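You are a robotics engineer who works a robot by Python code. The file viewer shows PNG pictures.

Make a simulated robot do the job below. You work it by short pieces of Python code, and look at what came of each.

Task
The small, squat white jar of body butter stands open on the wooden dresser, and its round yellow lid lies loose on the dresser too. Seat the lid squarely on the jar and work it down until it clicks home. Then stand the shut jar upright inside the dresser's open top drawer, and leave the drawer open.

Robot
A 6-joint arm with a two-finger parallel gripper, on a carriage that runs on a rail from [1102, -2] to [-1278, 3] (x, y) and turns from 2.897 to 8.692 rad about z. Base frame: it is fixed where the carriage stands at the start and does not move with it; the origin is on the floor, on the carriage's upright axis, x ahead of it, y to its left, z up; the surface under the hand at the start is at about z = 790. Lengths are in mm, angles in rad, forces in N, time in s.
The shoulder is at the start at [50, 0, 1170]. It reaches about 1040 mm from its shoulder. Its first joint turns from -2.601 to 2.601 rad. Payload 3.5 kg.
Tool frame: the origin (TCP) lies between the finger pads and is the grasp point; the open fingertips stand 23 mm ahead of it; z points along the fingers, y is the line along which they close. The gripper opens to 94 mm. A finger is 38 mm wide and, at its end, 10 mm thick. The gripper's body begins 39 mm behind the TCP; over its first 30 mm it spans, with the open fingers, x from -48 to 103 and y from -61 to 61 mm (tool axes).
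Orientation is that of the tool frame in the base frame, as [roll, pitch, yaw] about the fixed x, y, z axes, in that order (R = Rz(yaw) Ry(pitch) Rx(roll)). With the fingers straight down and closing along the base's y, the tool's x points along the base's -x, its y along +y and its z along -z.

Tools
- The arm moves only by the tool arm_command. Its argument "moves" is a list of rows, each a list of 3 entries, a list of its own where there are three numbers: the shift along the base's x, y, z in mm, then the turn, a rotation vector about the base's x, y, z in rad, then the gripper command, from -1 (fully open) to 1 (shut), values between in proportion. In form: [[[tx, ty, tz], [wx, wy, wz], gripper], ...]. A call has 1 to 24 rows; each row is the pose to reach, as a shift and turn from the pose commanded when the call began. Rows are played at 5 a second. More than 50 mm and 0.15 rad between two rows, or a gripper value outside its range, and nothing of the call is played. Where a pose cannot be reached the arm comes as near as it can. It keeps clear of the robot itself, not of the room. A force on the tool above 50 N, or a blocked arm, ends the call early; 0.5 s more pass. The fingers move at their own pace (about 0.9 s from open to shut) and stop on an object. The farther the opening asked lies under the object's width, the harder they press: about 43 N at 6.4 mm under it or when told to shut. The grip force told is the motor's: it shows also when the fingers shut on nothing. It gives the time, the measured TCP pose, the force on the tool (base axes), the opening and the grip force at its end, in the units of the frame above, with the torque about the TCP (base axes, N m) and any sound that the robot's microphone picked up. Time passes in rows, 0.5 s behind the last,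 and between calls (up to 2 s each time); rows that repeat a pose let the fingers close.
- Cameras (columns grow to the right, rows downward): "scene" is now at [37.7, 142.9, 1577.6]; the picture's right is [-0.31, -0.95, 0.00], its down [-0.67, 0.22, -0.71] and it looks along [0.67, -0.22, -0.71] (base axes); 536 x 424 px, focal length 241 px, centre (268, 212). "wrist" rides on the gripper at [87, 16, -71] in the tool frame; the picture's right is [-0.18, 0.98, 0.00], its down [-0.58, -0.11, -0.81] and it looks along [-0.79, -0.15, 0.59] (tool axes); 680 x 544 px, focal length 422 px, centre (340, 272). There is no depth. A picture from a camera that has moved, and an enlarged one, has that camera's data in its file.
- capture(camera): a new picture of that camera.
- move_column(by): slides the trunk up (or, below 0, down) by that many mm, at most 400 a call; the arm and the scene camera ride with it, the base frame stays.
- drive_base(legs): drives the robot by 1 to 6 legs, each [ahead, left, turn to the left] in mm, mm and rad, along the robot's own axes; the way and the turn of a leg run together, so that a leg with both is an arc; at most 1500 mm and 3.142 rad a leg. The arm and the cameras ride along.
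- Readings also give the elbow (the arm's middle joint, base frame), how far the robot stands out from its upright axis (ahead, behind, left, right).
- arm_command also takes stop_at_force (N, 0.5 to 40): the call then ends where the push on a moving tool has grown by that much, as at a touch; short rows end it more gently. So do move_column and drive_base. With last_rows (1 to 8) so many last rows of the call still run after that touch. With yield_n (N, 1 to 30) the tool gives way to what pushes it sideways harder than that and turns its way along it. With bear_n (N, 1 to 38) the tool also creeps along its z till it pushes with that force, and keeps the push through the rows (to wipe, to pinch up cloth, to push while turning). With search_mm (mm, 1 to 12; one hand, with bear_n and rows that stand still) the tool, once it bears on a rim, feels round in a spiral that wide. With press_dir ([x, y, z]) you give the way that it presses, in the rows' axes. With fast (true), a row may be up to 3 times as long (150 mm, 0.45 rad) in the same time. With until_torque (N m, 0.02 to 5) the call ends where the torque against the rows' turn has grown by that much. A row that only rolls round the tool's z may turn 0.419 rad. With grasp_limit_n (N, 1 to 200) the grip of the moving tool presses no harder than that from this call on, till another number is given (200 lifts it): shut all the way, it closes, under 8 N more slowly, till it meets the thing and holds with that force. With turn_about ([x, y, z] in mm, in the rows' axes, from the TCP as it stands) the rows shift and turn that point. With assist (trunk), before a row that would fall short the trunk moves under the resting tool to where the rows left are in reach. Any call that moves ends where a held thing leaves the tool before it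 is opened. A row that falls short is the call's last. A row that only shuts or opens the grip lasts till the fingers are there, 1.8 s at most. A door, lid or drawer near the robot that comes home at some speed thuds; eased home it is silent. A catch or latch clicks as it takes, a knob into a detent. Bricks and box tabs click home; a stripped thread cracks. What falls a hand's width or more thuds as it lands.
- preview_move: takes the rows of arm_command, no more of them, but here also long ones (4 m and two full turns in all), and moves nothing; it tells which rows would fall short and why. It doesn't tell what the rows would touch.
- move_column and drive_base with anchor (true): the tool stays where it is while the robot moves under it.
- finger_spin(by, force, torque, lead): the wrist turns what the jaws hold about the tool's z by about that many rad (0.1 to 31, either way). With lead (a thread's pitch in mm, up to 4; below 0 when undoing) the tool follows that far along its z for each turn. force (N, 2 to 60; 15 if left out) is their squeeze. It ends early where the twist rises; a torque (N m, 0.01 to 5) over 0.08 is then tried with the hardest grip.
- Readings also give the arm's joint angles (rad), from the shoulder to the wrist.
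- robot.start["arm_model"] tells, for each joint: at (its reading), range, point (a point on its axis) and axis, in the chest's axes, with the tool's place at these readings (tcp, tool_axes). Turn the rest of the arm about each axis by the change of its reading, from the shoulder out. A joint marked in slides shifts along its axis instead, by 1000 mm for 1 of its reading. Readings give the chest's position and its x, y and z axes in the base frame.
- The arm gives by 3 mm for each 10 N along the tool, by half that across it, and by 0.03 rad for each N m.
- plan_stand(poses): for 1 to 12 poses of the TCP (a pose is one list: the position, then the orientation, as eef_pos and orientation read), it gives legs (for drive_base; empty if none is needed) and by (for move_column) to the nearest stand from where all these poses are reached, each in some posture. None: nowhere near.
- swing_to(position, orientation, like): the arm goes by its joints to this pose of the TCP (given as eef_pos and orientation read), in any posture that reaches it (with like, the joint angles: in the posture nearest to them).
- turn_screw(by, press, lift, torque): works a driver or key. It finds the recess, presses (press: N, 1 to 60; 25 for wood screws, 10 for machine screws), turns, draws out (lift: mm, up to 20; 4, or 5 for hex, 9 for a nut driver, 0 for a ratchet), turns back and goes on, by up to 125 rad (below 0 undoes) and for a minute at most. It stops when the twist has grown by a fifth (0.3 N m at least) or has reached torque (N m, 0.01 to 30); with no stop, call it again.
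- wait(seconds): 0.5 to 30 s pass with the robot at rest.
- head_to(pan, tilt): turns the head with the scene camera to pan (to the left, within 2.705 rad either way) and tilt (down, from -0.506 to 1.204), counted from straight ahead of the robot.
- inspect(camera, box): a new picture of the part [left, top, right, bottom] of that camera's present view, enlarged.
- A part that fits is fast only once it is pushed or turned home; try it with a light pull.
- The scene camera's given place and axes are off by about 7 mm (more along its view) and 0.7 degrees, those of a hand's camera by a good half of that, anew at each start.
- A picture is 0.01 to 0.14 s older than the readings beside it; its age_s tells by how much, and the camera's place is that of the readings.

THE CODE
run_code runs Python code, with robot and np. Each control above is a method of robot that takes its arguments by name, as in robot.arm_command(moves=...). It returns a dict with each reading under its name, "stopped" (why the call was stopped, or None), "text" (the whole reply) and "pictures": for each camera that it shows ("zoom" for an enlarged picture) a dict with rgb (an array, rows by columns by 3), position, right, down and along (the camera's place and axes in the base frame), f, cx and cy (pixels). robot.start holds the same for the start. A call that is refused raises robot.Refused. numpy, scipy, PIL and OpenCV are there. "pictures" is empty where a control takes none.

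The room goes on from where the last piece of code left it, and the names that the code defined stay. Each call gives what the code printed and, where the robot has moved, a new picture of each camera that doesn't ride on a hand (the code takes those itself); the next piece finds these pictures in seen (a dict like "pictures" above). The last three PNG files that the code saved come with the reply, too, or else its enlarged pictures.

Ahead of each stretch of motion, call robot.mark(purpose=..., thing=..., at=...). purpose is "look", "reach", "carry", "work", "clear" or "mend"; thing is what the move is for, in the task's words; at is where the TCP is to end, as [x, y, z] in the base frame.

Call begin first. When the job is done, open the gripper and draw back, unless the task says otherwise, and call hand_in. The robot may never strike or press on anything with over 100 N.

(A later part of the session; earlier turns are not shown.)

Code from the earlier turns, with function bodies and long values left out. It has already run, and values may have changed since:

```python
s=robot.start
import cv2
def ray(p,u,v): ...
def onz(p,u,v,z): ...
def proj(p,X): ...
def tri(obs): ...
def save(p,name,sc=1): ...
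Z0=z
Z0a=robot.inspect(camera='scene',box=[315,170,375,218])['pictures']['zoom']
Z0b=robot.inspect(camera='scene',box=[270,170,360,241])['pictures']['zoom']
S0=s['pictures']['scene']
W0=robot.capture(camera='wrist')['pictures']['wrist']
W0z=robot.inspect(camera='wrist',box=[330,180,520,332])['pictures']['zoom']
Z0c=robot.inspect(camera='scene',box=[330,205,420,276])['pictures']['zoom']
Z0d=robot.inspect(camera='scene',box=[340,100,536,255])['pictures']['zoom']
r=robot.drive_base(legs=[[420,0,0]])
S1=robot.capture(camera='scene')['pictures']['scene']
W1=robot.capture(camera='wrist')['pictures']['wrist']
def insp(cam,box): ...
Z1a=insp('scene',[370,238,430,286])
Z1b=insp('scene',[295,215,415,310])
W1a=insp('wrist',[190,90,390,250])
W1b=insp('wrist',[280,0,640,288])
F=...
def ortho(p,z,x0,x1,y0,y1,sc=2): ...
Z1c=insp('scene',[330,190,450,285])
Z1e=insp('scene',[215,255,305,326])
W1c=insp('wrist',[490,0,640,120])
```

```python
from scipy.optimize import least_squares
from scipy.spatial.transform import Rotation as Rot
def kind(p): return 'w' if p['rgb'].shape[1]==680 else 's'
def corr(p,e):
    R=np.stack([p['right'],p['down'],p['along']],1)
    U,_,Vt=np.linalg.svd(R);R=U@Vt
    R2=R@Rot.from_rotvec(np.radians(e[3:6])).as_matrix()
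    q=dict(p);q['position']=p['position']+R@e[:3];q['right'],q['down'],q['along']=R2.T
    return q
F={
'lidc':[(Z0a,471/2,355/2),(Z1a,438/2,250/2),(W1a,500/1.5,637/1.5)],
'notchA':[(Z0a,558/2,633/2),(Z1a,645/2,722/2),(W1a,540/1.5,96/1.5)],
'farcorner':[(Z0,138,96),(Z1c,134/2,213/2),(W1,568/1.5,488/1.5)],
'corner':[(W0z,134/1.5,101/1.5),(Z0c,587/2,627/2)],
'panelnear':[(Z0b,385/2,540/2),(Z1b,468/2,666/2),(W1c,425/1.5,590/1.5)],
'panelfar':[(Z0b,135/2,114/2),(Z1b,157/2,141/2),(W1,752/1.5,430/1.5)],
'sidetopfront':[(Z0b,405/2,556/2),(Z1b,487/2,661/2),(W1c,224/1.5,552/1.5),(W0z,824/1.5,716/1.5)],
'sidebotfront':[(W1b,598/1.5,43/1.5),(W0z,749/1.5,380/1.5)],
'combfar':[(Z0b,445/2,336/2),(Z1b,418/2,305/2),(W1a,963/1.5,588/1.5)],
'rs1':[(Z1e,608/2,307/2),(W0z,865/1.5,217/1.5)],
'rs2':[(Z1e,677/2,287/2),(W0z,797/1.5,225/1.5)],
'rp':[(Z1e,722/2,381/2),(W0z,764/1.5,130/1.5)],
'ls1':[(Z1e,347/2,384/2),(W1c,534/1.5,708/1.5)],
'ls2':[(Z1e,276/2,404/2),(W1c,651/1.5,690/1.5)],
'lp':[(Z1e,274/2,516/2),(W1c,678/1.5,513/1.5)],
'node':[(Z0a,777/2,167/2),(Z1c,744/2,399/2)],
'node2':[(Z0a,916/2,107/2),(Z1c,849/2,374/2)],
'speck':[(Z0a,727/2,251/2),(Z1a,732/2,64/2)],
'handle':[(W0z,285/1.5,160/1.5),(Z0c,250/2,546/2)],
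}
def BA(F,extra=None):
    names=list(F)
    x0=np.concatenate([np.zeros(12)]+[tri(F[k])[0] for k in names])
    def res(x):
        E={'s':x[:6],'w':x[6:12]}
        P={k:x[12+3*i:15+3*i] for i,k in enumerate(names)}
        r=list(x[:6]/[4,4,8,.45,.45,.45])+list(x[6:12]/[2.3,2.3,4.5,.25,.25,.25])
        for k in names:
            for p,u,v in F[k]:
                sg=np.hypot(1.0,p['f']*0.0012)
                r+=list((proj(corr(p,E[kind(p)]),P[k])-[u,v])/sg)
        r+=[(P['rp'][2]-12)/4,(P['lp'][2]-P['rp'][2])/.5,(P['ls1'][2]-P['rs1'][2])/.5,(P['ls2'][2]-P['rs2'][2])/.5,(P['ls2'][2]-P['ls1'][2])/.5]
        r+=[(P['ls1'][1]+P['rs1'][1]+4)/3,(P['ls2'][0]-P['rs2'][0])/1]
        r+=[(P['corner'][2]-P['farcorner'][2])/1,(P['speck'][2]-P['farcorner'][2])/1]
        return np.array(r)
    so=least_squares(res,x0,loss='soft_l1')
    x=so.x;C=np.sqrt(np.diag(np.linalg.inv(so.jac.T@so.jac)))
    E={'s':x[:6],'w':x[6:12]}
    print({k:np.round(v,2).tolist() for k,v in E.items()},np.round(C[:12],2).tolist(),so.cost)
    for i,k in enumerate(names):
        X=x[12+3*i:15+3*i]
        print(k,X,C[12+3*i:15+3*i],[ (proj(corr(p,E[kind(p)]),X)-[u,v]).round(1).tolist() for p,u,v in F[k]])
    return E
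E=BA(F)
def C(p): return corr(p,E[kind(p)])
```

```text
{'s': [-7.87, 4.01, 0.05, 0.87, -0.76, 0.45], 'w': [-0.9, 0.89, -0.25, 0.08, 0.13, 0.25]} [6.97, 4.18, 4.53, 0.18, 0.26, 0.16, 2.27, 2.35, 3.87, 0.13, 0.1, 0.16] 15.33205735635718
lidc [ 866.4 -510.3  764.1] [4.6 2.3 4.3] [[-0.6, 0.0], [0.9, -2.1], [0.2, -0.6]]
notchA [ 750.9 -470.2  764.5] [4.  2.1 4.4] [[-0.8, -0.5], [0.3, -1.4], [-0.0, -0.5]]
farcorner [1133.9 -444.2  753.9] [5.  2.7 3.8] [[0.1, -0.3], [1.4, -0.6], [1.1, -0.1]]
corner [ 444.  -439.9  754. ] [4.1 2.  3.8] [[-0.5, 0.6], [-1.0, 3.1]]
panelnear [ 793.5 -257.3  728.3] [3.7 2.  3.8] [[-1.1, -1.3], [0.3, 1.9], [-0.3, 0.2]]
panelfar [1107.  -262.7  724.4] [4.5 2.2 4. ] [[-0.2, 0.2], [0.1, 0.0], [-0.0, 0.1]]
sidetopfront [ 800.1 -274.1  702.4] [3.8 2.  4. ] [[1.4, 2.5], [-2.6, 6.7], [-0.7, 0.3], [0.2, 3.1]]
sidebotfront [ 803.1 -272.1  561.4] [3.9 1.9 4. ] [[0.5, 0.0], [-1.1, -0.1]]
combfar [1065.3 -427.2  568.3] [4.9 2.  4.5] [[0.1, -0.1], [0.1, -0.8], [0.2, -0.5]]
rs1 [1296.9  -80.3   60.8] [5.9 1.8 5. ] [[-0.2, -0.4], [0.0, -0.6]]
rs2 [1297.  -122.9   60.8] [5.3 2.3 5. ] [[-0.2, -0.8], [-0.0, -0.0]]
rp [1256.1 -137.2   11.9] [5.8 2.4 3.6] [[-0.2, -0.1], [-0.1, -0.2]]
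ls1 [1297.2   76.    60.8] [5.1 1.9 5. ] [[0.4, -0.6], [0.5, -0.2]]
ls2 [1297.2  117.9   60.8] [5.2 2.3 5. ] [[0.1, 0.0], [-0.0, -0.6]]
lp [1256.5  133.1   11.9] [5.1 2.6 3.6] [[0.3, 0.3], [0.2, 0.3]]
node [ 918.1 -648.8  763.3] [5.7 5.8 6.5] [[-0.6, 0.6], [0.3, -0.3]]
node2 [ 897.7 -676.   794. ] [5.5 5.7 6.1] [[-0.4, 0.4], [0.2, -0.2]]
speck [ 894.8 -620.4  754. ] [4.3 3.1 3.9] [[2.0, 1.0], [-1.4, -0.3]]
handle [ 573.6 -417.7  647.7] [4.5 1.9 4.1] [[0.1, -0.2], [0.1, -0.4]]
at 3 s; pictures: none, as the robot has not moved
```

```python
def circ(c,r,z,n=90):
    t=np.linspace(0,2*np.pi,n);return np.stack([c[0]+r*np.cos(t),c[1]+r*np.sin(t),np.full(n,z)],1)
def fitcirc(obs,x0,zfix=None):
    def res(x):
        z=x[2] if zfix is None else zfix
        return [np.hypot(*(onz(C(p),u,v,z)[:2]-x[:2]))-x[3] for p,u,v in obs]
    so=least_squares(res,x0);return so.x,np.round(so.fun,1)
def pts(p,sc,l): return [(p,u/sc,v/sc) for u,v in l]
jar=pts(W1a,1.5,[(276,380),(300,465),(360,522),(500,562),(620,530),(675,465),(688,410)])+pts(Z1a,2,[(521,430),(560,378),(625,364),(720,386),(810,452),(849,525)])+pts(Z0a,2,[(461,440),(500,392),(565,379),(650,400),(700,465)])
print('jar rim',fitcirc(jar,[775,-485,805,30]))
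lab=pts(W1a,1.5,[(372,625),(400,683),(510,721),(600,695),(627,645),(600,590)])+pts(Z1a,2,[(319,215),(350,171),(400,161),(490,188),(556,285),(530,328),(475,340),(370,300)])
print('label',fitcirc(lab,[866,-510,764,22]))
lo=pts(W1a,1.5,[(324,615),(360,692),(440,742),(520,753),(620,722),(665,675),(676,625)])+pts(Z1a,2,[(300,152),(380,126),(480,148),(570,213)])
print('lid outer',fitcirc(lo,[866,-510,764,30]))
ll=pts(Z1a,2,[(266,240),(300,305),(380,371),(480,394),(545,380)])
for zz in (752,754,756): print([round(np.hypot(*(onz(C(p),u,v,zz)[:2]-[866.4,-510.3])),1) for p,u,v in ll])
ims=[]
for p in (Z1b,W1b):
    o=ortho(C(p),568,760,1140,-560,-240,2.5).copy()
    for x in range(800,1140,50): cv2.line(o,(int((x-760)*2.5),0),(int((x-760)*2.5),800),(0,255,255),1);cv2.putText(o,str(x),(int((x-760)*2.5),12),0,.45,(255,255,255))
    for y in range(-550,-240,50): cv2.line(o,(0,int((-240-y)*2.5)),(950,int((-240-y)*2.5)),(0,255,255),1);cv2.putText(o,str(y),(0,int((-240-y)*2.5)),0,.45,(255,255,255))
    ims.append(o)
save(ims[0],'a.png');save(ims[1],'b.png')
print('vase mouth',tri([(C(W1),90/1.5,318/1.5),(C(Z0d),223/2,461/2)]))
W1d=insp('wrist',[0,150,340,450]);save(W1d,'c.png',1.5)
```

```text
jar rim (array([ 778.1, -484.6,  804.3,   31.9]), array([-0.1,  0.4,  0.5,  0.4,  0.3, -0.2,  0.2,  0.1, -0.2, -0.5, -0.6,
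       -0.7, -0.5,  0.4, -0.9, -0. ,  1.2,  0.1]))
label (array([ 866.6, -510.3,  763.6,   25.5]), array([ 0.2,  0.9,  0.5,  0.6,  0. , -1.2,  0.4, -0.3, -0.8, -0.9, -0.3,
        0.3,  0.4,  0.2]))
lid outer (array([ 866.7, -510.3,  763.9,   35.1]), array([ 0.1, -0.1,  0.9,  0.7, -0.7, -0.4,  0.5,  0.1, -0.4, -0.6, -0.2]))
[np.float64(34.1), np.float64(31.7), np.float64(32.2), np.float64(32.4), np.float64(33.6)]
[np.float64(34.8), np.float64(33.2), np.float64(34.0), np.float64(33.7), np.float64(34.1)]
[np.float64(35.5), np.float64(34.7), np.float64(35.8), np.float64(35.1), np.float64(34.8)]
vase mouth (array([ 706.2, -587.3,  900.4]), [array([-0.,  0.]), array([-0.,  0.])])
at 3 s; pictures: a.png, b.png, c.png
```

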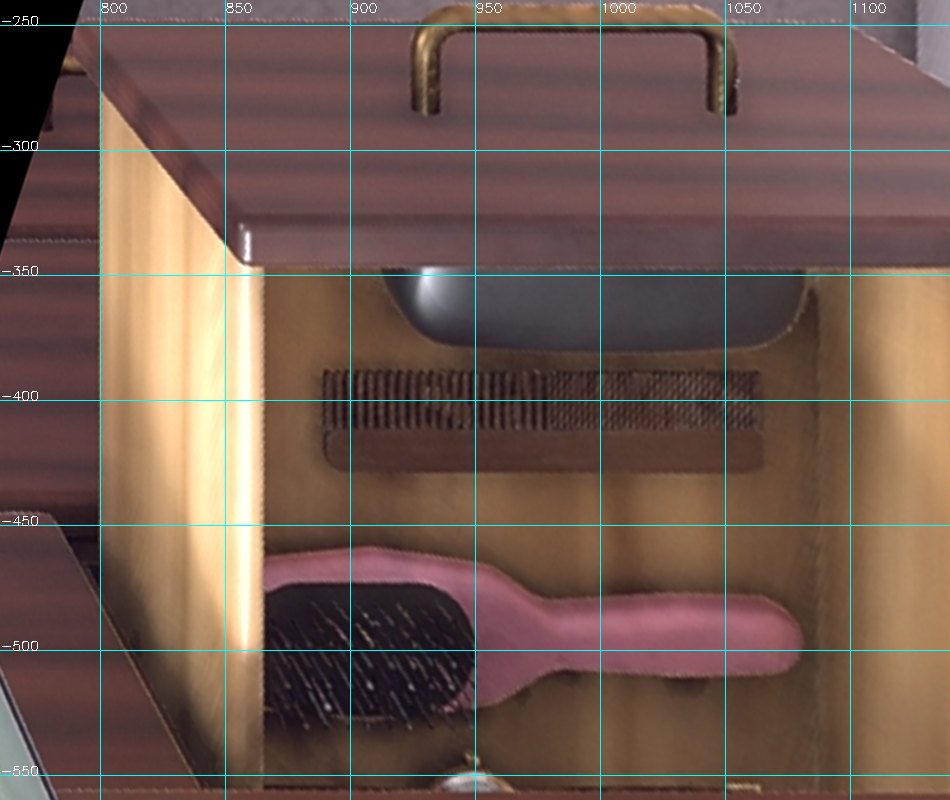

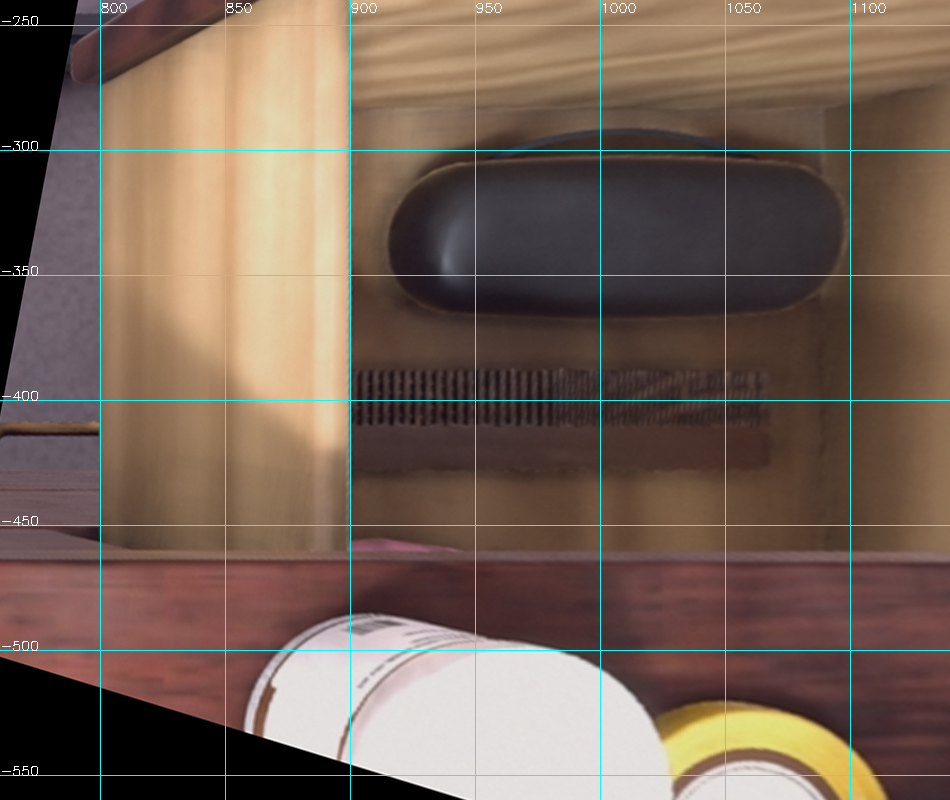

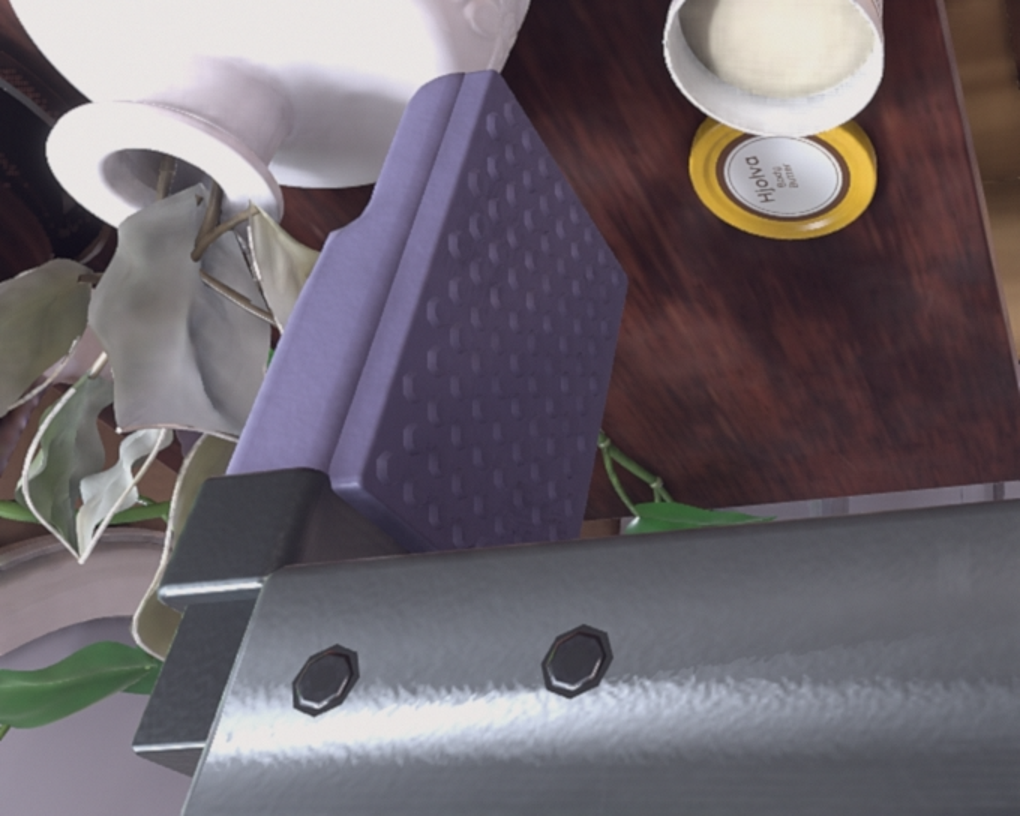

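```python
print('left tip',tri([(C(Z0d),136/2,361/2),(C(Z1c),921/2,322/2)]))
print('top tip',tri([(C(Z0d),189/2,302/2),(C(Z1c),1052/2,225/2)]))
Z1f=insp('scene',[416,195,536,290]);save(Z1f,'a.png',2)
save(Z0d['rgb'][130:320,40:180],'b.png',5)
# vase profile: distance of silhouette rays from axis
ax=np.array([706.2,-587.3])
for u,v in [(200,52),(250,92),(285,135),(299,190),(290,230),(277,262),(190,327)]:
    o,d=ray(C(W1),u/1.5,v/1.5)
    print([(zz,round(float(np.hypot(*((o+d*(zz-o[2])/d[2])[:2]-ax))))) for zz in (770,790,810,830,850,870)])
for yaw in (0,):
    print(robot.preview_move(moves=[[[100,-30,0],[0,0,-1.57],-1],[[212,-93,0],[0,0,-3.14],-1]])['text'])
```

```text
left tip (array([ 843.4, -595.5,  912.1]), [array([ 1.1, -1.1]), array([-2.6,  2. ])])
top tip (array([ 837.7, -625.4,  966.7]), [array([-0.1,  0.1]), array([ 0.1, -0.1])])
[(770, 41), (790, 54), (810, 66), (830, 79), (850, 92), (870, 104)]
[(770, 40), (790, 52), (810, 65), (830, 77), (850, 90), (870, 103)]
[(770, 46), (790, 54), (810, 64), (830, 75), (850, 87), (870, 100)]
[(770, 56), (790, 56), (810, 60), (830, 67), (850, 77), (870, 89)]
[(770, 69), (790, 61), (810, 57), (830, 59), (850, 65), (870, 76)]
[(770, 87), (790, 73), (810, 62), (830, 56), (850, 57), (870, 64)]
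[(770, 153), (790, 128), (810, 104), (830, 80), (850, 58), (870, 39)]
every row is in reach
at 3 s; pictures: scene, a.png, b.png
```

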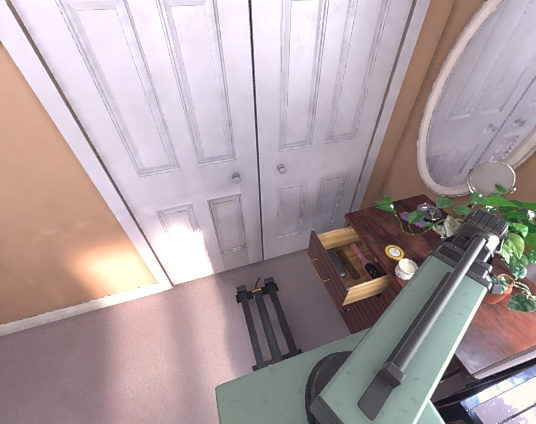

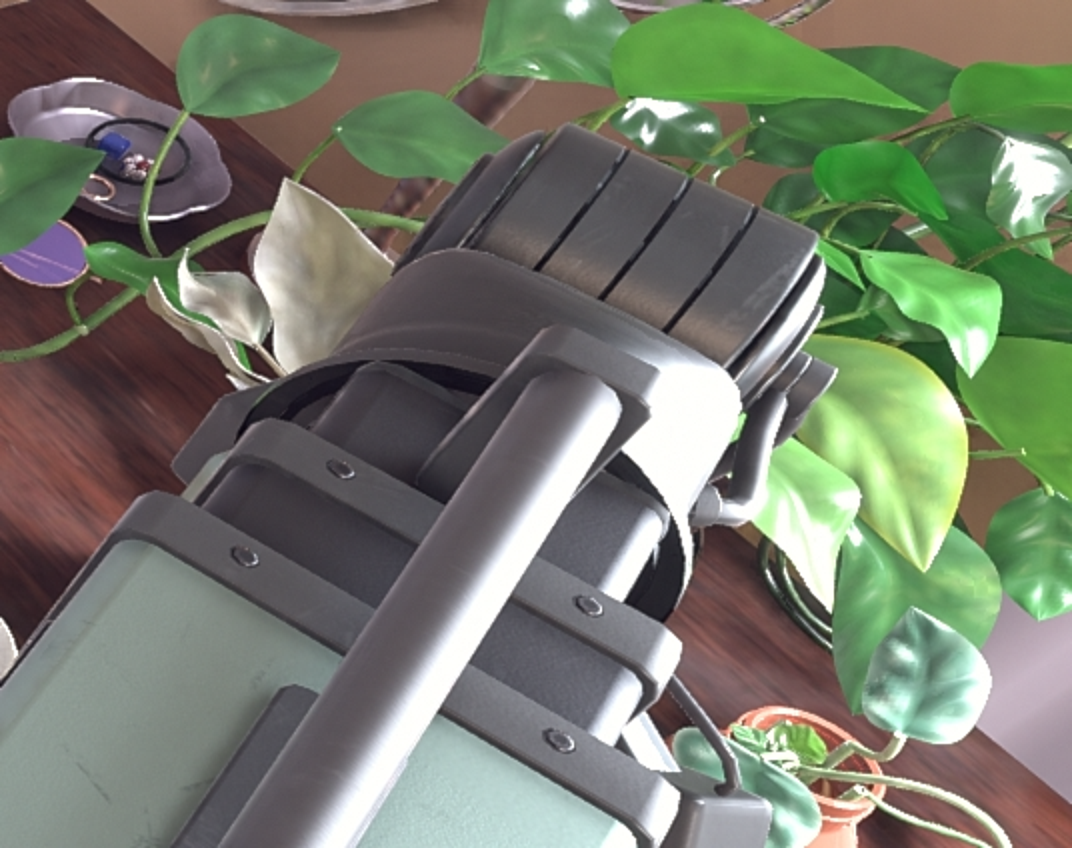

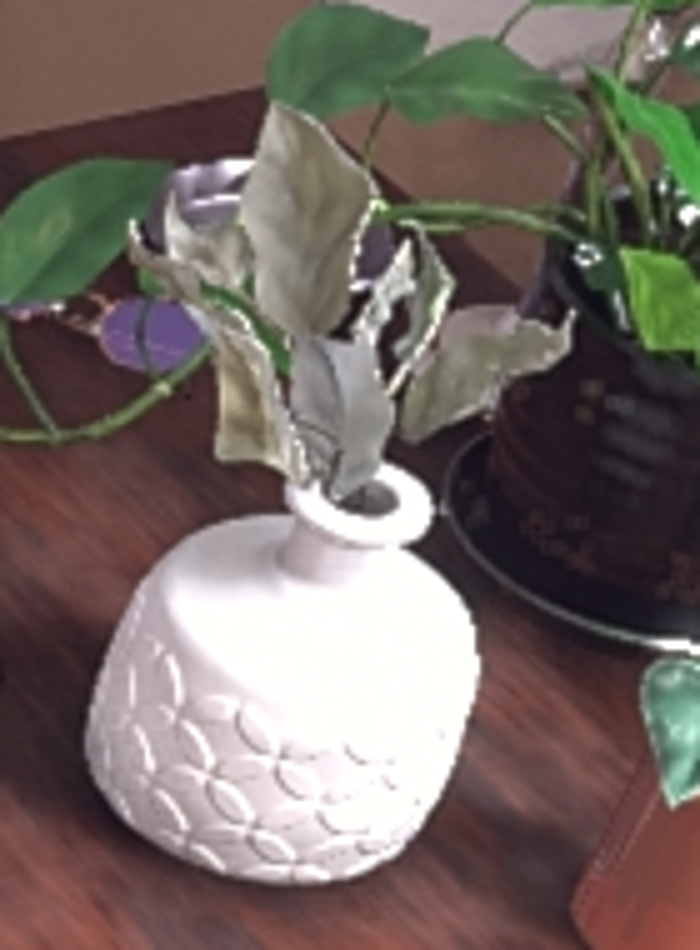

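```python
print('low leaf',tri([(C(Z0a),987/2,195/2),(C(Z1f),228/2,377/2)]))
def smooth(n,ramp=0.15):
    v=np.minimum(1,np.minimum((np.arange(n)+.5)/n/ramp,(n-np.arange(n)-.5)/n/ramp))
    return np.cumsum(v)/v.sum()
def rows(d,w,g,n,ramp=.25):
    return [[(np.array(d,float)*t).tolist(),(np.array(w,float)*t).tolist(),g] for t in smooth(n,ramp)]
cur=np.array(r['eef_pos'])
mv=rows([866.5-cur[0],-510-cur[1],0],[0,0,-np.pi-0.002],-1,24,.11)
print(np.diff([m[1][2] for m in mv]).min(),robot.preview_move(moves=mv)['text'])
robot.mark(purpose='reach',thing='round yellow lid',at=[866,-510,779])
r=robot.arm_command(moves=mv)
print(r['text'])
W2=robot.capture(camera='wrist')['pictures']['wrist']
save(W2,'w.png',1.5)
```

```text
low leaf (array([ 827. , -653.2,  831.3]), [array([ 19.3, -20.6]), array([-14.5,  12.2])])
-0.14683447638848302 every row is in reach
time: 7.9
eef_pos: [866.4, -508.1, 997.8]
orientation: [-3.141, 0.0, 0.004]
wrist_force: [0.7, 0.0, -0.1]
moment: [0.0, 0.0, -0.02]
finger_gap: 94.0
grasp_force: 0.1
joint angles: [0.913, 0.0, 0.122, 0.122, 0.0, -1.571, 2.227]
elbow: [806.5, -426.3, 1170.3]
joints allow a turn about the tool's z of: [0.698, -5.236]
trunk travel left (down, up): [-695.0, 275.0]
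robot x, y, heading: [424.1, -3.5, 0.002]
stands out: [891.0, 1910.0, 233.0, 570.0]
chest position: [420.7, -0.3, 1169.9]
chest axes: [[1.0, 0.0016, 0.0], [-0.0016, 1.0, 0.0], [0.0, 0.0, 1.0]]
head pan, tilt: [-0.316, 0.787]
at 8 s; pictures: scene, w.png
```

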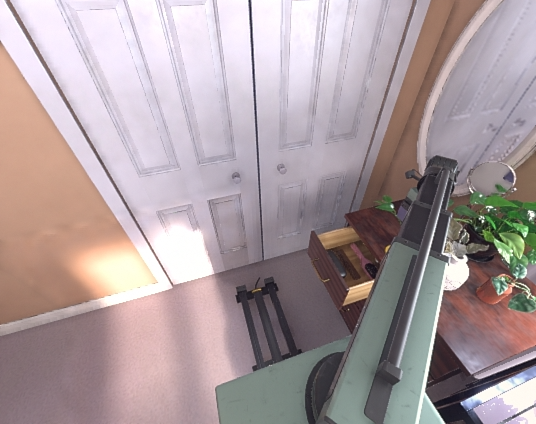

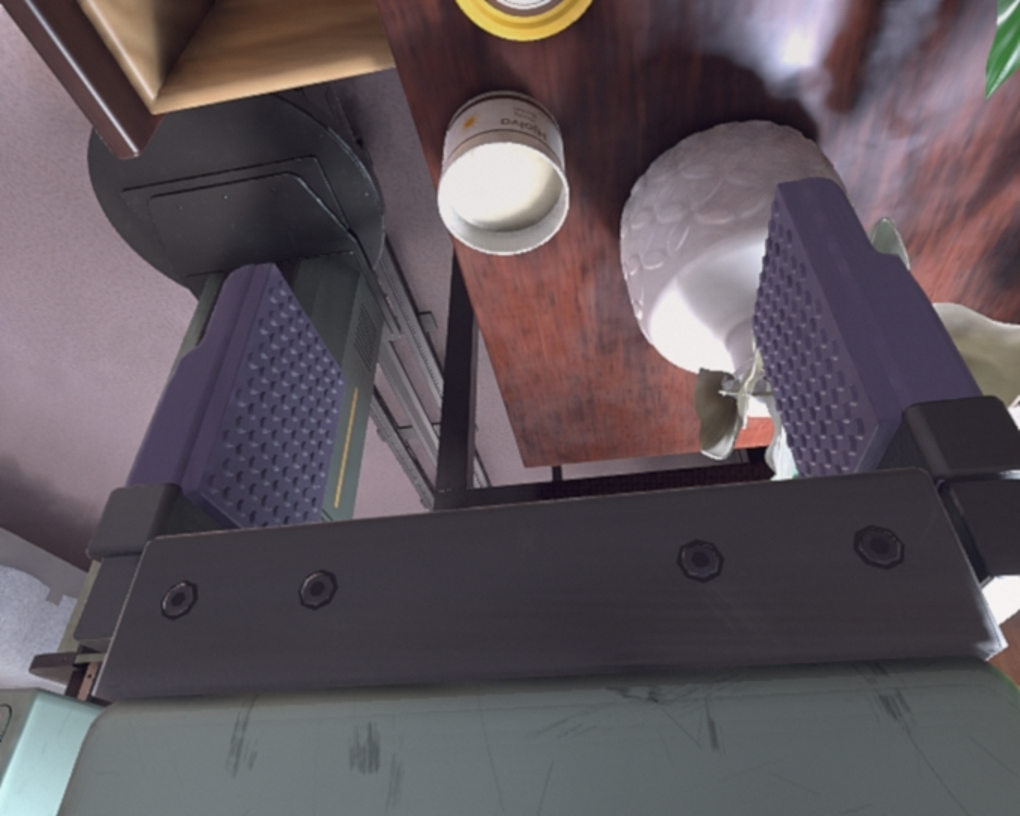

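```python
r2=r
W2a=insp('wrist',[270,50,420,170+0]);W2a=insp('wrist',[260,52,410,172]);W2b=insp('wrist',[290,0,410,96]);W2c=insp('wrist',[330,200,550,376]);W2d=insp('wrist',[0,0,280,224])
Z2a=insp('scene',[390,145,500,300])
save(W2a,'a.png',1.5);save(W2c,'b.png',1.5);save(Z2a,'c.png',2)
print(W2['position'],W2['along']*1000,W2['right']*1000)
```

```text
[ 953.  -525.9 1068.8] [-793.6  147.8 -590.1] [-182.5 -983.2   -0.8]
at 8 s; pictures: a.png, b.png, c.png
```

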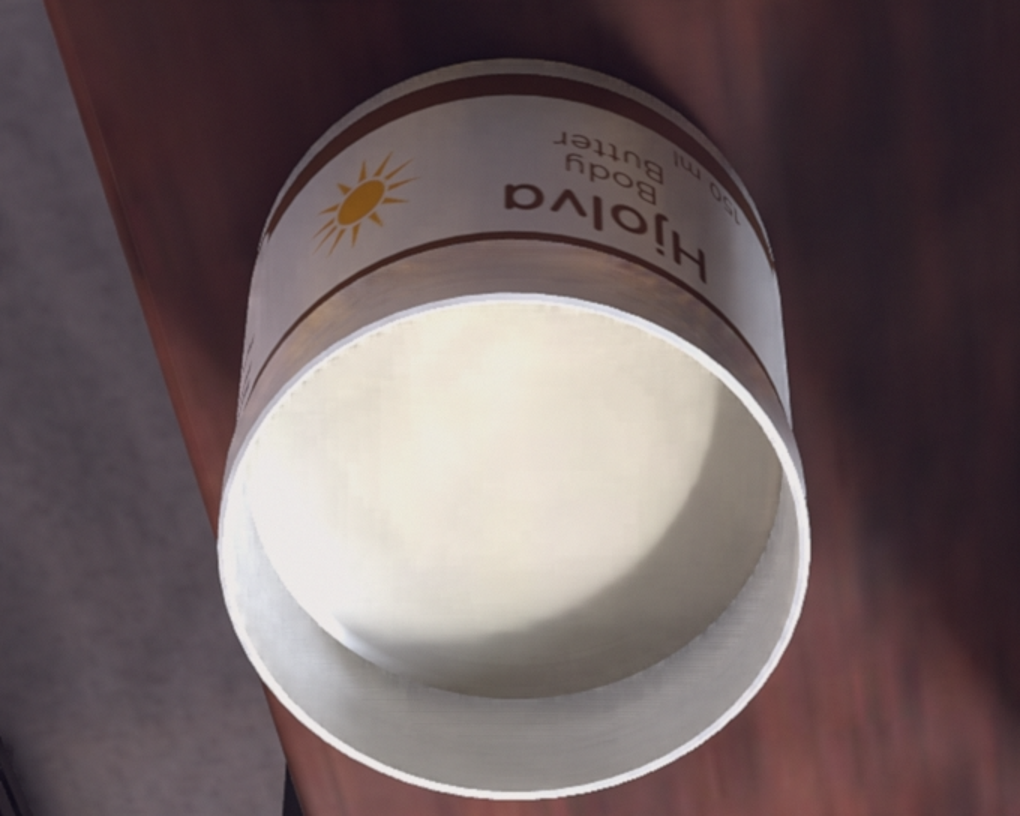

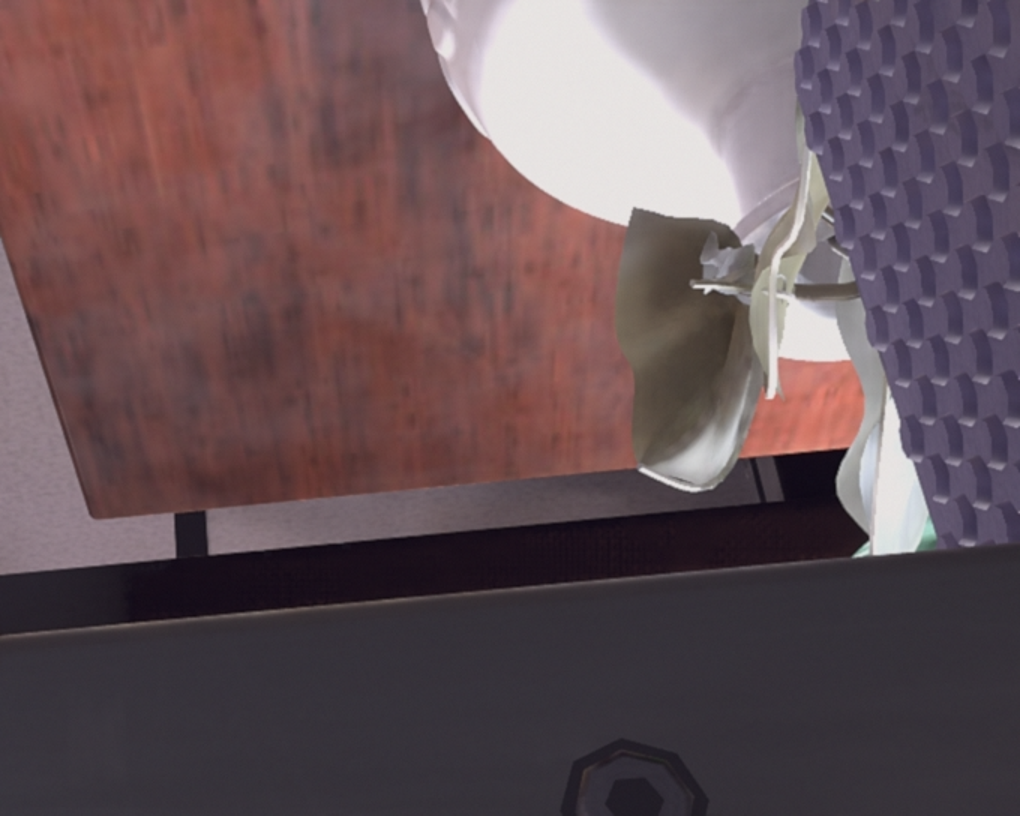

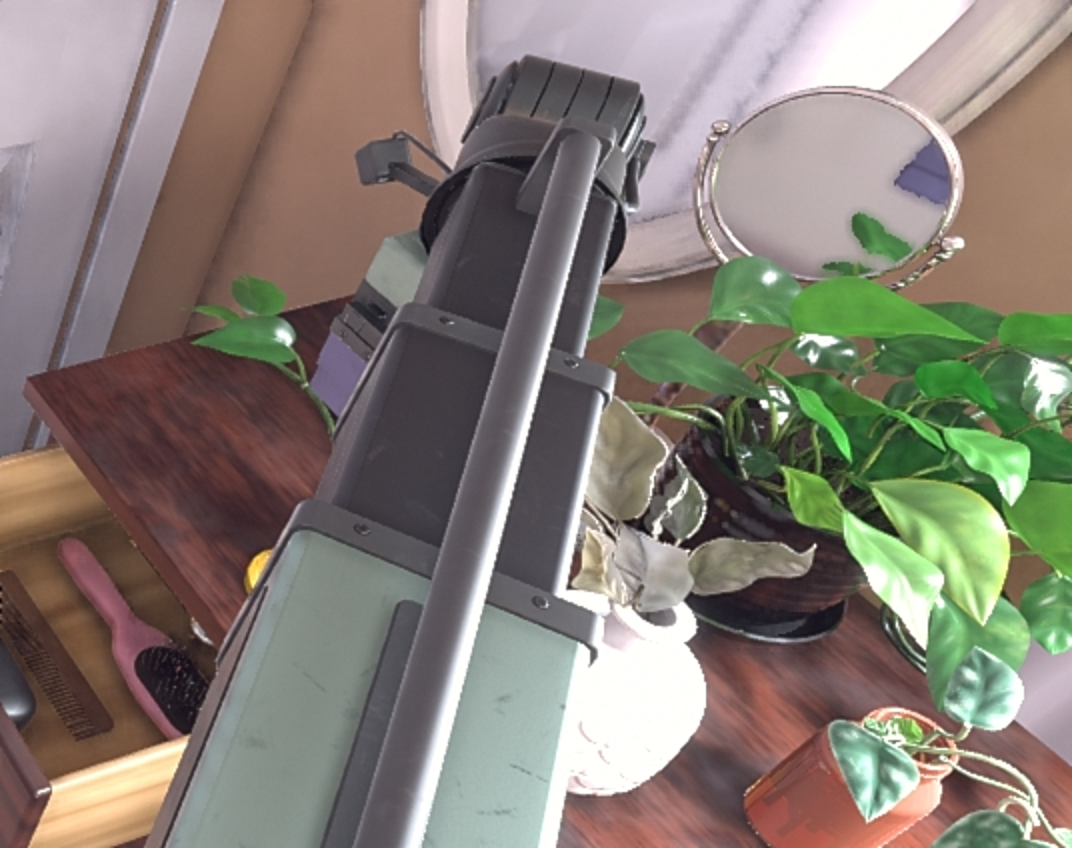

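```python
from scipy.ndimage import map_coordinates, gaussian_filter
def edges(p,c,r,z,angs,w=2.0,chan=None,sign=-1,minstr=3):
    img=p['rgb'].astype(float)
    g=gaussian_filter(img.mean(2) if chan is None else chan(img),1.0)
    q=C(p);out=[]
    rs=np.linspace(r-w,r+w,81)
    for a in np.radians(angs):
        P=np.stack([c[0]+rs*np.cos(a),c[1]+rs*np.sin(a),np.full(len(rs),z)],1)
        uv=proj(q,P)
        if uv.min()<2 or uv[:,0].max()>g.shape[1]-2 or uv[:,1].max()>g.shape[0]-2: continue
        v=map_coordinates(g,[uv[:,1]-.5,uv[:,0]-.5],order=3)
        d=sign*np.gradient(v);i=d.argmax()
        if 1<i<len(rs)-2: out.append((p,*uv[i]))
    return out
def fitc(obs,x0,fix={}):
    def full(x):
        x=x.copy()
        for k,v in fix.items(): x[k]=v
        return x
    R=[ray(C(p),u,v) for p,u,v in obs];O=np.array([a for a,b in R]);D=np.array([b for a,b in R])
    def res(x):
        x=full(x);P=O+D*((x[2]-O[:,2])/D[:,2])[:,None]
        return np.hypot(*(P[:,:2]-x[:2]).T)-x[3]
    so=least_squares(res,np.array(x0,float),loss='soft_l1',f_scale=.15)
    return full(so.x),float(np.median(abs(so.fun)))
def show(p,name,obs=(),curves=(),sc=1.5):
    im=cv2.resize(p['rgb'],None,fx=sc,fy=sc,interpolation=cv2.INTER_CUBIC)
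    for q,u,v in obs:
        if q is p: cv2.circle(im,(int(u*sc),int(v*sc)),2,(255,0,0),-1)
    for c in curves:
        cv2.polylines(im,[(proj(C(p),c)*sc).astype(np.int32)],False,(0,255,0),1)
    save(im,name)
np.set_printoptions(precision=2)
j2=pts(W2a,1.5,[(218,545),(270,690),(400,778),(520,800),(700,741),(790,635),(811,530),(750,385),(520,292),(330,348)])
x2,_=fitc(j2,[778,-485,804,32],{2:804})
j2=edges(W2a,x2,x2[3],804,np.arange(0,360,5),w=0.7)
x2,e=fitc(j2,x2,{2:804});print(x2,e)
x1,_=fitc(jar[:7],[778,-485,804,32],{2:804})
j1=edges(W1a,x1,x1[3],804,np.arange(-115,75,4),w=0.7)
x1,e=fitc(j1,x1,{2:804});print(x1,e)
print(fitc(j1+j2,x1))
F['jar']=[(W1a,*proj(C(W1a),x1[:3])),(W2a,*proj(C(W2a),x2[:3]))]
F['corner'].append((W2c,93/1.5,518/1.5))
F['panelnear'].append((W2,126/1.5,156/1.5))
E=BA(F)
print(fitc(j1+j2,x1))
print('vase mouth',tri([(C(W1),90/1.5,318/1.5),(C(Z0d),223/2,461/2),(C(Z2a),660/2,617/2)]))
print('low leaf',tri([(C(Z0a),987/2,195/2),(C(W2c),634/1.5,208/1.5)]))
print('low leaf top',tri([(C(Z0a),987/2,27/2),(C(W2c),637/1.5,467/1.5),(C(Z2a),587/2,527/2)]))
print('tip',tri([(C(Z0d),136/2,361/2),(C(Z1c),921/2,322/2),(C(W2c),692/1.5,284/1.5)]))
```

```text
[ 764.63 -487.68  804.     32.06] 0.021865480870403076
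[ 778.87 -484.75  804.     32.07] 0.03778385823666852
(array([ 770.39, -488.59,  812.03,   31.11]), 0.22051196803212036)
{'s': [-5.56, 3.83, -5.44, 0.78, -0.71, 0.45], 'w': [-3.63, 0.29, -4.99, 0.15, 0.09, 0.14]} [5.71, 3.92, 3.24, 0.17, 0.23, 0.16, 0.91, 2.06, 2.26, 0.13, 0.11, 0.15] 18.548607047691874
lidc [ 860.88 -512.34  766.72] [2.49 1.28 3.76] [[-0.4, -0.4], [0.8, -2.1], [0.2, -0.7]]
notchA [ 745.54 -472.42  767.11] [1.68 0.91 3.78] [[-0.6, -1.0], [0.0, -2.0], [-0.0, -0.7]]
farcorner [1127.57 -445.93  756.62] [2.37 2.04 3.07] [[0.2, -0.4], [1.6, -0.3], [1.3, 0.2]]
corner [ 438.1  -441.96  756.86] [0.88 0.53 2.91] [[-0.3, 0.6], [-0.4, 3.2], [-0.1, -0.3]]
panelnear [ 788.57 -259.69  729.52] [0.78 1.23 3.12] [[-0.9, -0.9], [0.1, 1.9], [-1.5, -0.2], [-1.7, 0.5]]
panelfar [1102.13 -264.89  725.76] [2.83 1.38 3.81] [[-0.2, 0.3], [0.0, 0.2], [-0.1, 0.3]]
sidetopfront [ 795.25 -276.32  703.65] [1.85 1.14 3.79] [[1.3, 2.8], [-3.0, 6.6], [-0.6, 0.3], [0.1, 3.6]]
sidebotfront [ 798.11 -274.39  562.11] [2.07 1.22 3.92] [[0.6, 0.1], [-1.3, -0.1]]
combfar [1060.1  -429.62  569.83] [3.22 1.24 4.23] [[0.1, -0.2], [0.1, -0.8], [0.2, -0.6]]
rs1 [1293.05  -82.1    58.53] [4.7  2.35 5.03] [[-0.8, -0.5], [0.4, -0.8]]
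rs2 [1292.89 -125.33   58.53] [4.02 2.53 5.02] [[-0.4, -0.7], [-0.2, -0.4]]
rp [1251.09 -139.73   10.87] [4.64 2.6  3.76] [[-0.1, -0.2], [-0.0, -0.2]]
ls1 [1293.     74.46   58.51] [3.74 2.5  5.02] [[0.0, -0.4], [1.0, -0.0]]
ls2 [1292.97  116.21   58.53] [3.88 2.74 5.02] [[0.1, 0.2], [-0.0, -0.2]]
lp [1251.21  130.85   10.85] [3.77 2.93 3.79] [[0.8, 0.5], [0.6, 0.7]]
node [ 912.51 -651.04  765.61] [4.48 5.52 6.38] [[-0.4, 0.4], [0.2, -0.2]]
node2 [ 892.03 -678.18  796.4 ] [4.19 5.43 6.  ] [[-0.2, 0.2], [0.1, -0.1]]
speck [ 888.92 -622.25  756.76] [1.97 2.57 3.21] [[2.1, 0.7], [-1.5, -0.1]]
handle [ 568.27 -420.04  649.54] [2.61 0.99 3.85] [[0.1, -0.2], [0.1, -0.4]]
jar [ 771.64 -485.95  809.02] [0.39 0.36 2.84] [[0.6, 0.0], [0.6, 0.1]]
(array([ 771.65, -485.95,  809.02,   31.7 ]), 0.09991950752934997)
vase mouth (array([ 706.07, -595.65,  897.89]), [array([-0.7,  0.8]), array([ 0.3, -0.2]), array([-0.8,  0.6])])
low leaf (array([ 740.22, -564.7 ,  899.2 ]), [array([ 0.5, -0.2]), array([-1.2, -0.7])])
low leaf top (array([ 751.38, -556.34,  947.05]), [array([-0.1, -1.4]), array([ 0.2, -1.2]), array([0.1, 0.6])])
tip (array([ 804.23, -555.95,  954.02]), [array([-2.3, -5.8]), array([11.1, 11.5]), array([ -9.6, -33.3])])
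at 8 s; pictures: none, as the robot has not moved
```

```python
for nm,o in dict(A=[(Z0d,66.4,174.4),(Z1f,156/2,278/2)],B=[(Z0d,74,169),(Z1f,188/2,247/2)],T=[(Z0d,94.5,150.6),(Z1f,285/2,178/2)]).items():
    X,e=tri([(C(p),u,v) for p,u,v in o]);print(nm,X,e,proj(C(W2c),X)*1.5,proj(C(W1),X)*1.5)
print(tri([(C(Z0d),66.4,174.4),(C(Z1f),156/2,278/2),(C(W2c),692/1.5,284/1.5)]))
print(tri([(C(Z0d),74,169),(C(Z1f),188/2,247/2),(C(W2c),772/1.5,398/1.5)]))
# wrist size
wc=np.array([653,-416,1170.]);a=np.array([np.cos(1.157),-np.sin(1.157),0]);l=np.array([-a[1],a[0],0])
for nm,(u,v) in dict(fit=(836,375),fit2=(805,420),hose=(760,510),hr=(820,238),hl=(570,124),capr=(822,310),capl=(485,155),ring=(690,590)).items():
    print(nm,[(zz,((onz(C(Z1f),u/2,v/2,zz)-wc)@np.stack([a,l],1)).round(0).tolist()) for zz in (1170,1185,1200)])
Z2b=insp('scene',[435,210,495,270]);save(Z2b,'a.png',2)
save(Z0['rgb'][40:190,310:470],'b.png',6)
save(Z1f['rgb'][70:220,40:220],'c.png',6)
```

```text
A [ 825.76 -577.03  936.9 ] [array([ 0., -0.]), array([-0.,  0.])] [899.24 -89.51] [262.21 538.35]
B [ 832.81 -596.84  940.16] [array([ 0.4, -0.4]), array([-1. ,  0.7])] [1167.34 -159.18] [231.39 553.28]
T [ 833.15 -628.04  969.64] [array([ 0.1, -0.1]), array([-0.2,  0.2])] [1758.9    38.66] [157.19 615.43]
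(array([ 807.31, -554.85,  958.28]), [array([-1.7, -2.7]), array([8.3, 4.9]), array([-10.2, -22.4])])
(array([ 805.41, -561.52,  971.04]), [array([-3.2, -4. ]), array([9.3, 8.8]), array([  5.1, -21. ])])
fit [(1170, [9.0, -46.0]), (1185, [-14.0, -43.0]), (1200, [-36.0, -40.0])]
fit2 [(1170, [-13.0, -45.0]), (1185, [-35.0, -42.0]), (1200, [-56.0, -39.0])]
hose [(1170, [-51.0, -46.0]), (1185, [-71.0, -43.0]), (1200, [-91.0, -39.0])]
hr [(1170, [59.0, -31.0]), (1185, [35.0, -28.0]), (1200, [11.0, -26.0])]
hl [(1170, [60.0, 25.0]), (1185, [36.0, 26.0]), (1200, [12.0, 27.0])]
capr [(1170, [31.0, -38.0]), (1185, [8.0, -35.0]), (1200, [-15.0, -32.0])]
capl [(1170, [30.0, 36.0]), (1185, [7.0, 37.0]), (1200, [-16.0, 37.0])]
ring [(1170, [-88.0, -42.0]), (1185, [-107.0, -39.0]), (1200, [-125.0, -36.0])]
at 8 s; pictures: a.png, b.png, c.png
```

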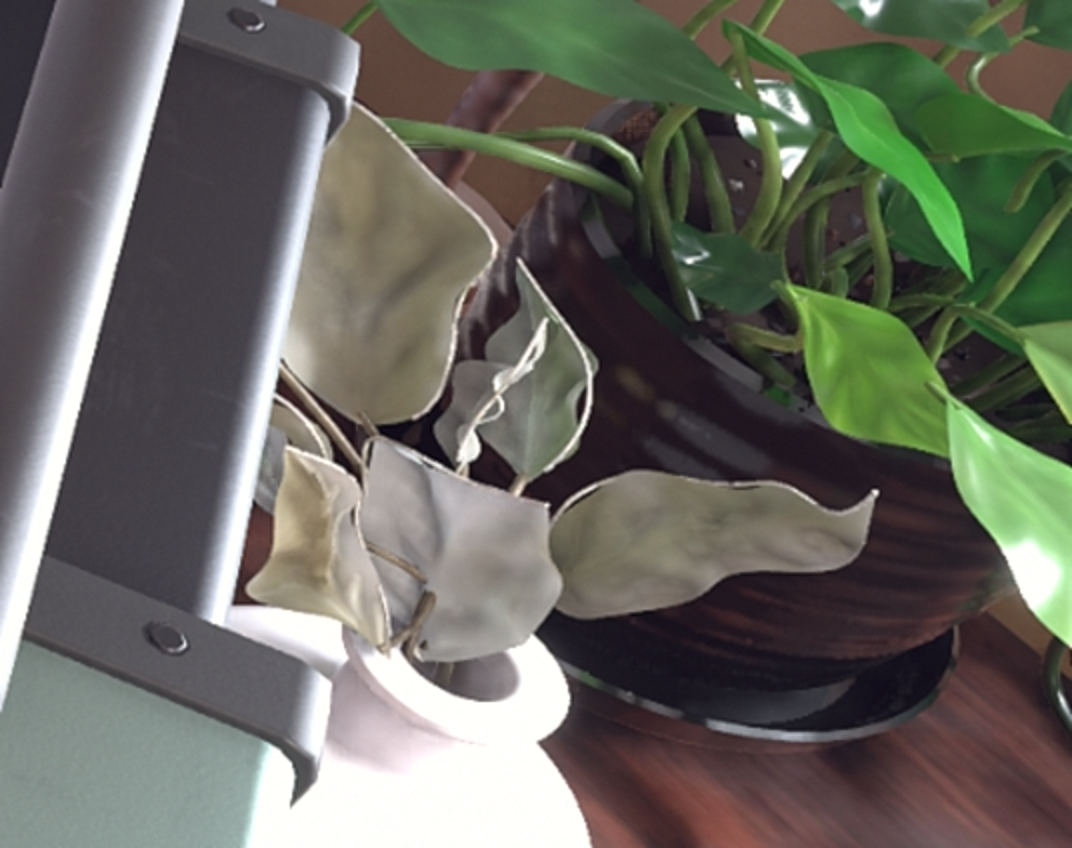

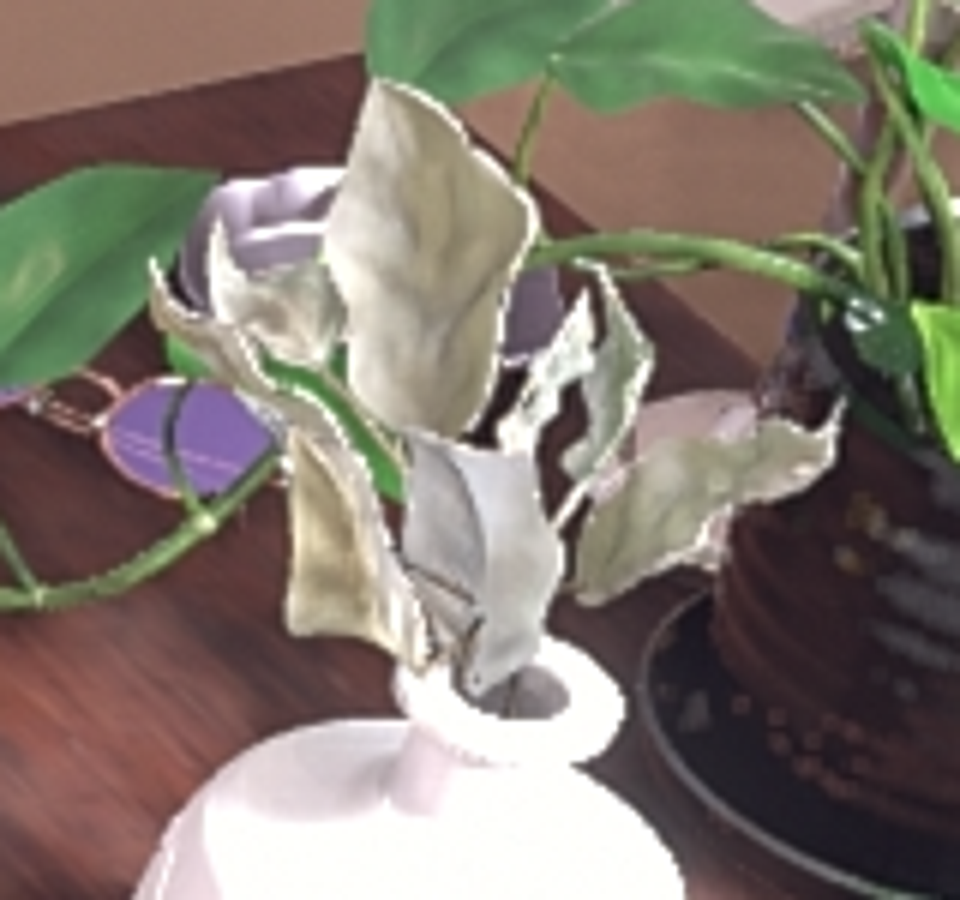

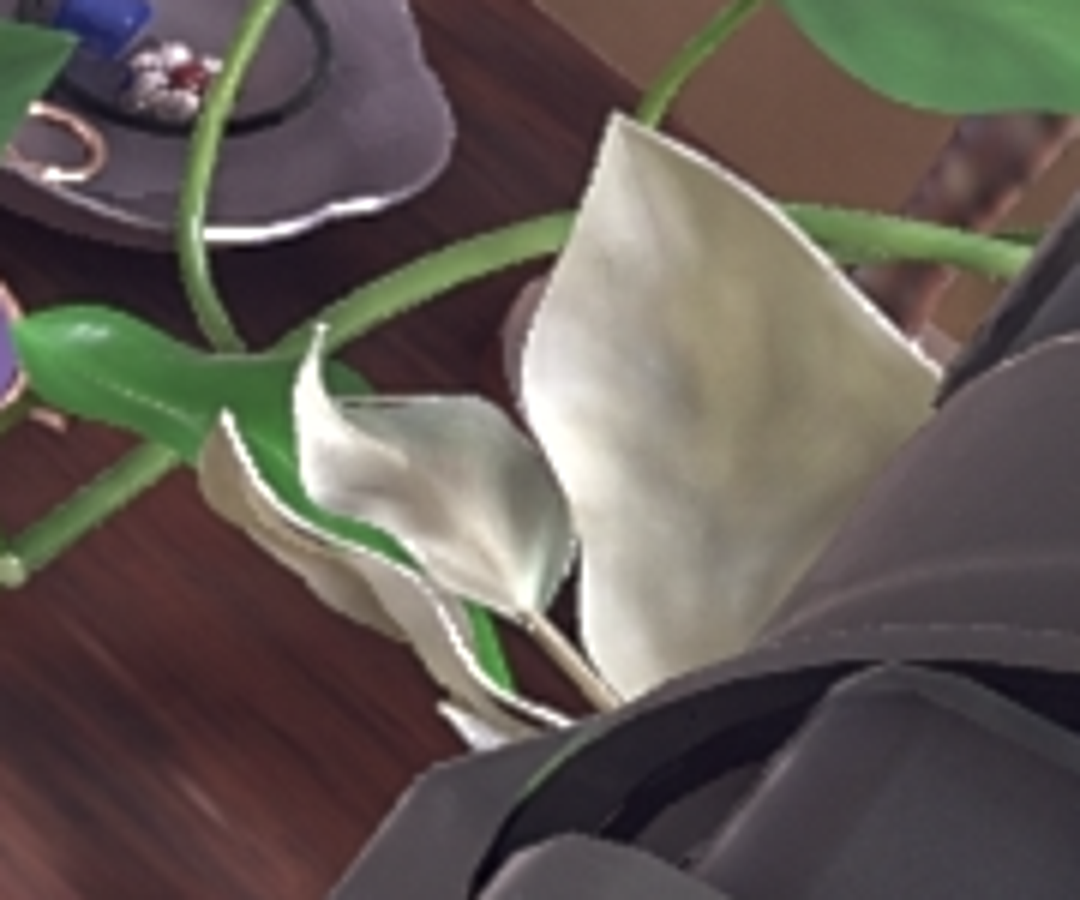

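```python
def G(gap): return 1-gap/47
def tcp_from(p):
    # tool pose from the hand camera's given pose
    Rc=np.stack([p['right'],p['down'],p['along']],1)
    Rt=Rc@RCT.T
    return p['position']-Rt@PCT,Rt
def Rof(r): return Rot.from_euler('xyz',r['orientation']).as_matrix()
RCT=Rot.from_matrix([Rof(a).T@np.stack([p['right'],p['down'],p['along']],1) for a,p in ((s,W0),(r2,W2))]).mean().as_matrix()
print([Rof(a).T@(p['position']-np.array(a['eef_pos'])) for a,p in ((s,W0),(r2,W2))])
PCT=np.array([87,16.5,-70.5])
robot.mark(purpose='reach',thing='round yellow lid',at=[861,-512,782])
r=robot.arm_command(moves=rows([-5.5,-2.5,0],[0,0,0.35],G(84),3,.3))
print(r['eef_pos'],r['orientation'],r['finger_gap'])
r=robot.move_column(by=-183)
print(r['text']);r3=r
W3=robot.capture(camera='wrist')['pictures']['wrist'];save(W3,'w.png',1.5)
print(tcp_from(W3)[0])
```

```text
[array([ 86.79,  16.94, -69.23]), array([ 86.53,  18.1 , -71.01])]
Traceback (most recent call last):
  File "code16", line 13, in <module>
    r=robot.arm_command(moves=rows([-5.5,-2.5,0],[0,0,0.35],G(84),3,.3))
Refused: row 2 steps farther than a row can; nothing moved
at 8 s; pictures: scene
```

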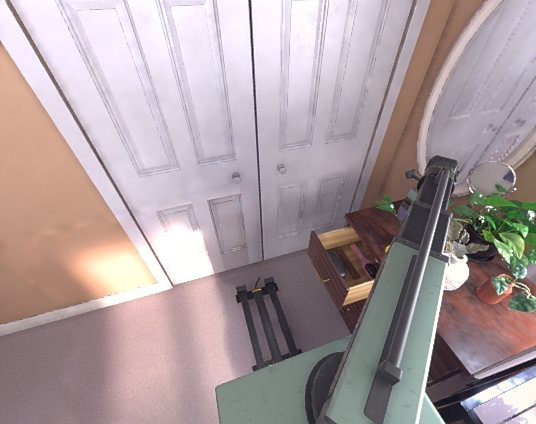

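```python
PCT=np.array([87,16.3,-70.8])
r=robot.arm_command(moves=rows([-5.5,-2.5,0],[0,0,0.35],G(84),4,.25))
print(r['eef_pos'],r['orientation'],r['finger_gap'])
r=robot.move_column(by=-183)
print(r['text']);r3=r
W3=robot.capture(camera='wrist')['pictures']['wrist'];save(W3,'w.png',1.5)
print(tcp_from(W3)[0])
```

```text
[859.5, -510.9, 997.5] [3.141, 0.003, 0.351] 84.0
time: 11.6
eef_pos: [860.6, -511.8, 814.3]
orientation: [3.141, 0.003, 0.35]
wrist_force: [0.6, -0.5, -0.8]
moment: [0.06, -0.06, -0.01]
finger_gap: 84.0
grasp_force: 0.0
joint angles: [0.922, 0.0, 0.12, 0.12, -0.002, -1.571, 1.871]
elbow: [801.0, -431.4, 985.0]
trunk travel left (down, up): [-512.0, 458.0]
robot x, y, heading: [424.1, -3.5, 0.002]
stands out: [891.0, 1910.0, 233.0, 571.0]
chest position: [421.7, -1.1, 986.5]
chest axes: [[1.0, 0.0016, 0.0], [-0.0016, 1.0, 0.0], [0.0, 0.0, 1.0]]
head pan, tilt: [-0.316, 0.787]
[ 861.32 -511.7   814.56]
at 12 s; pictures: scene, w.png
```

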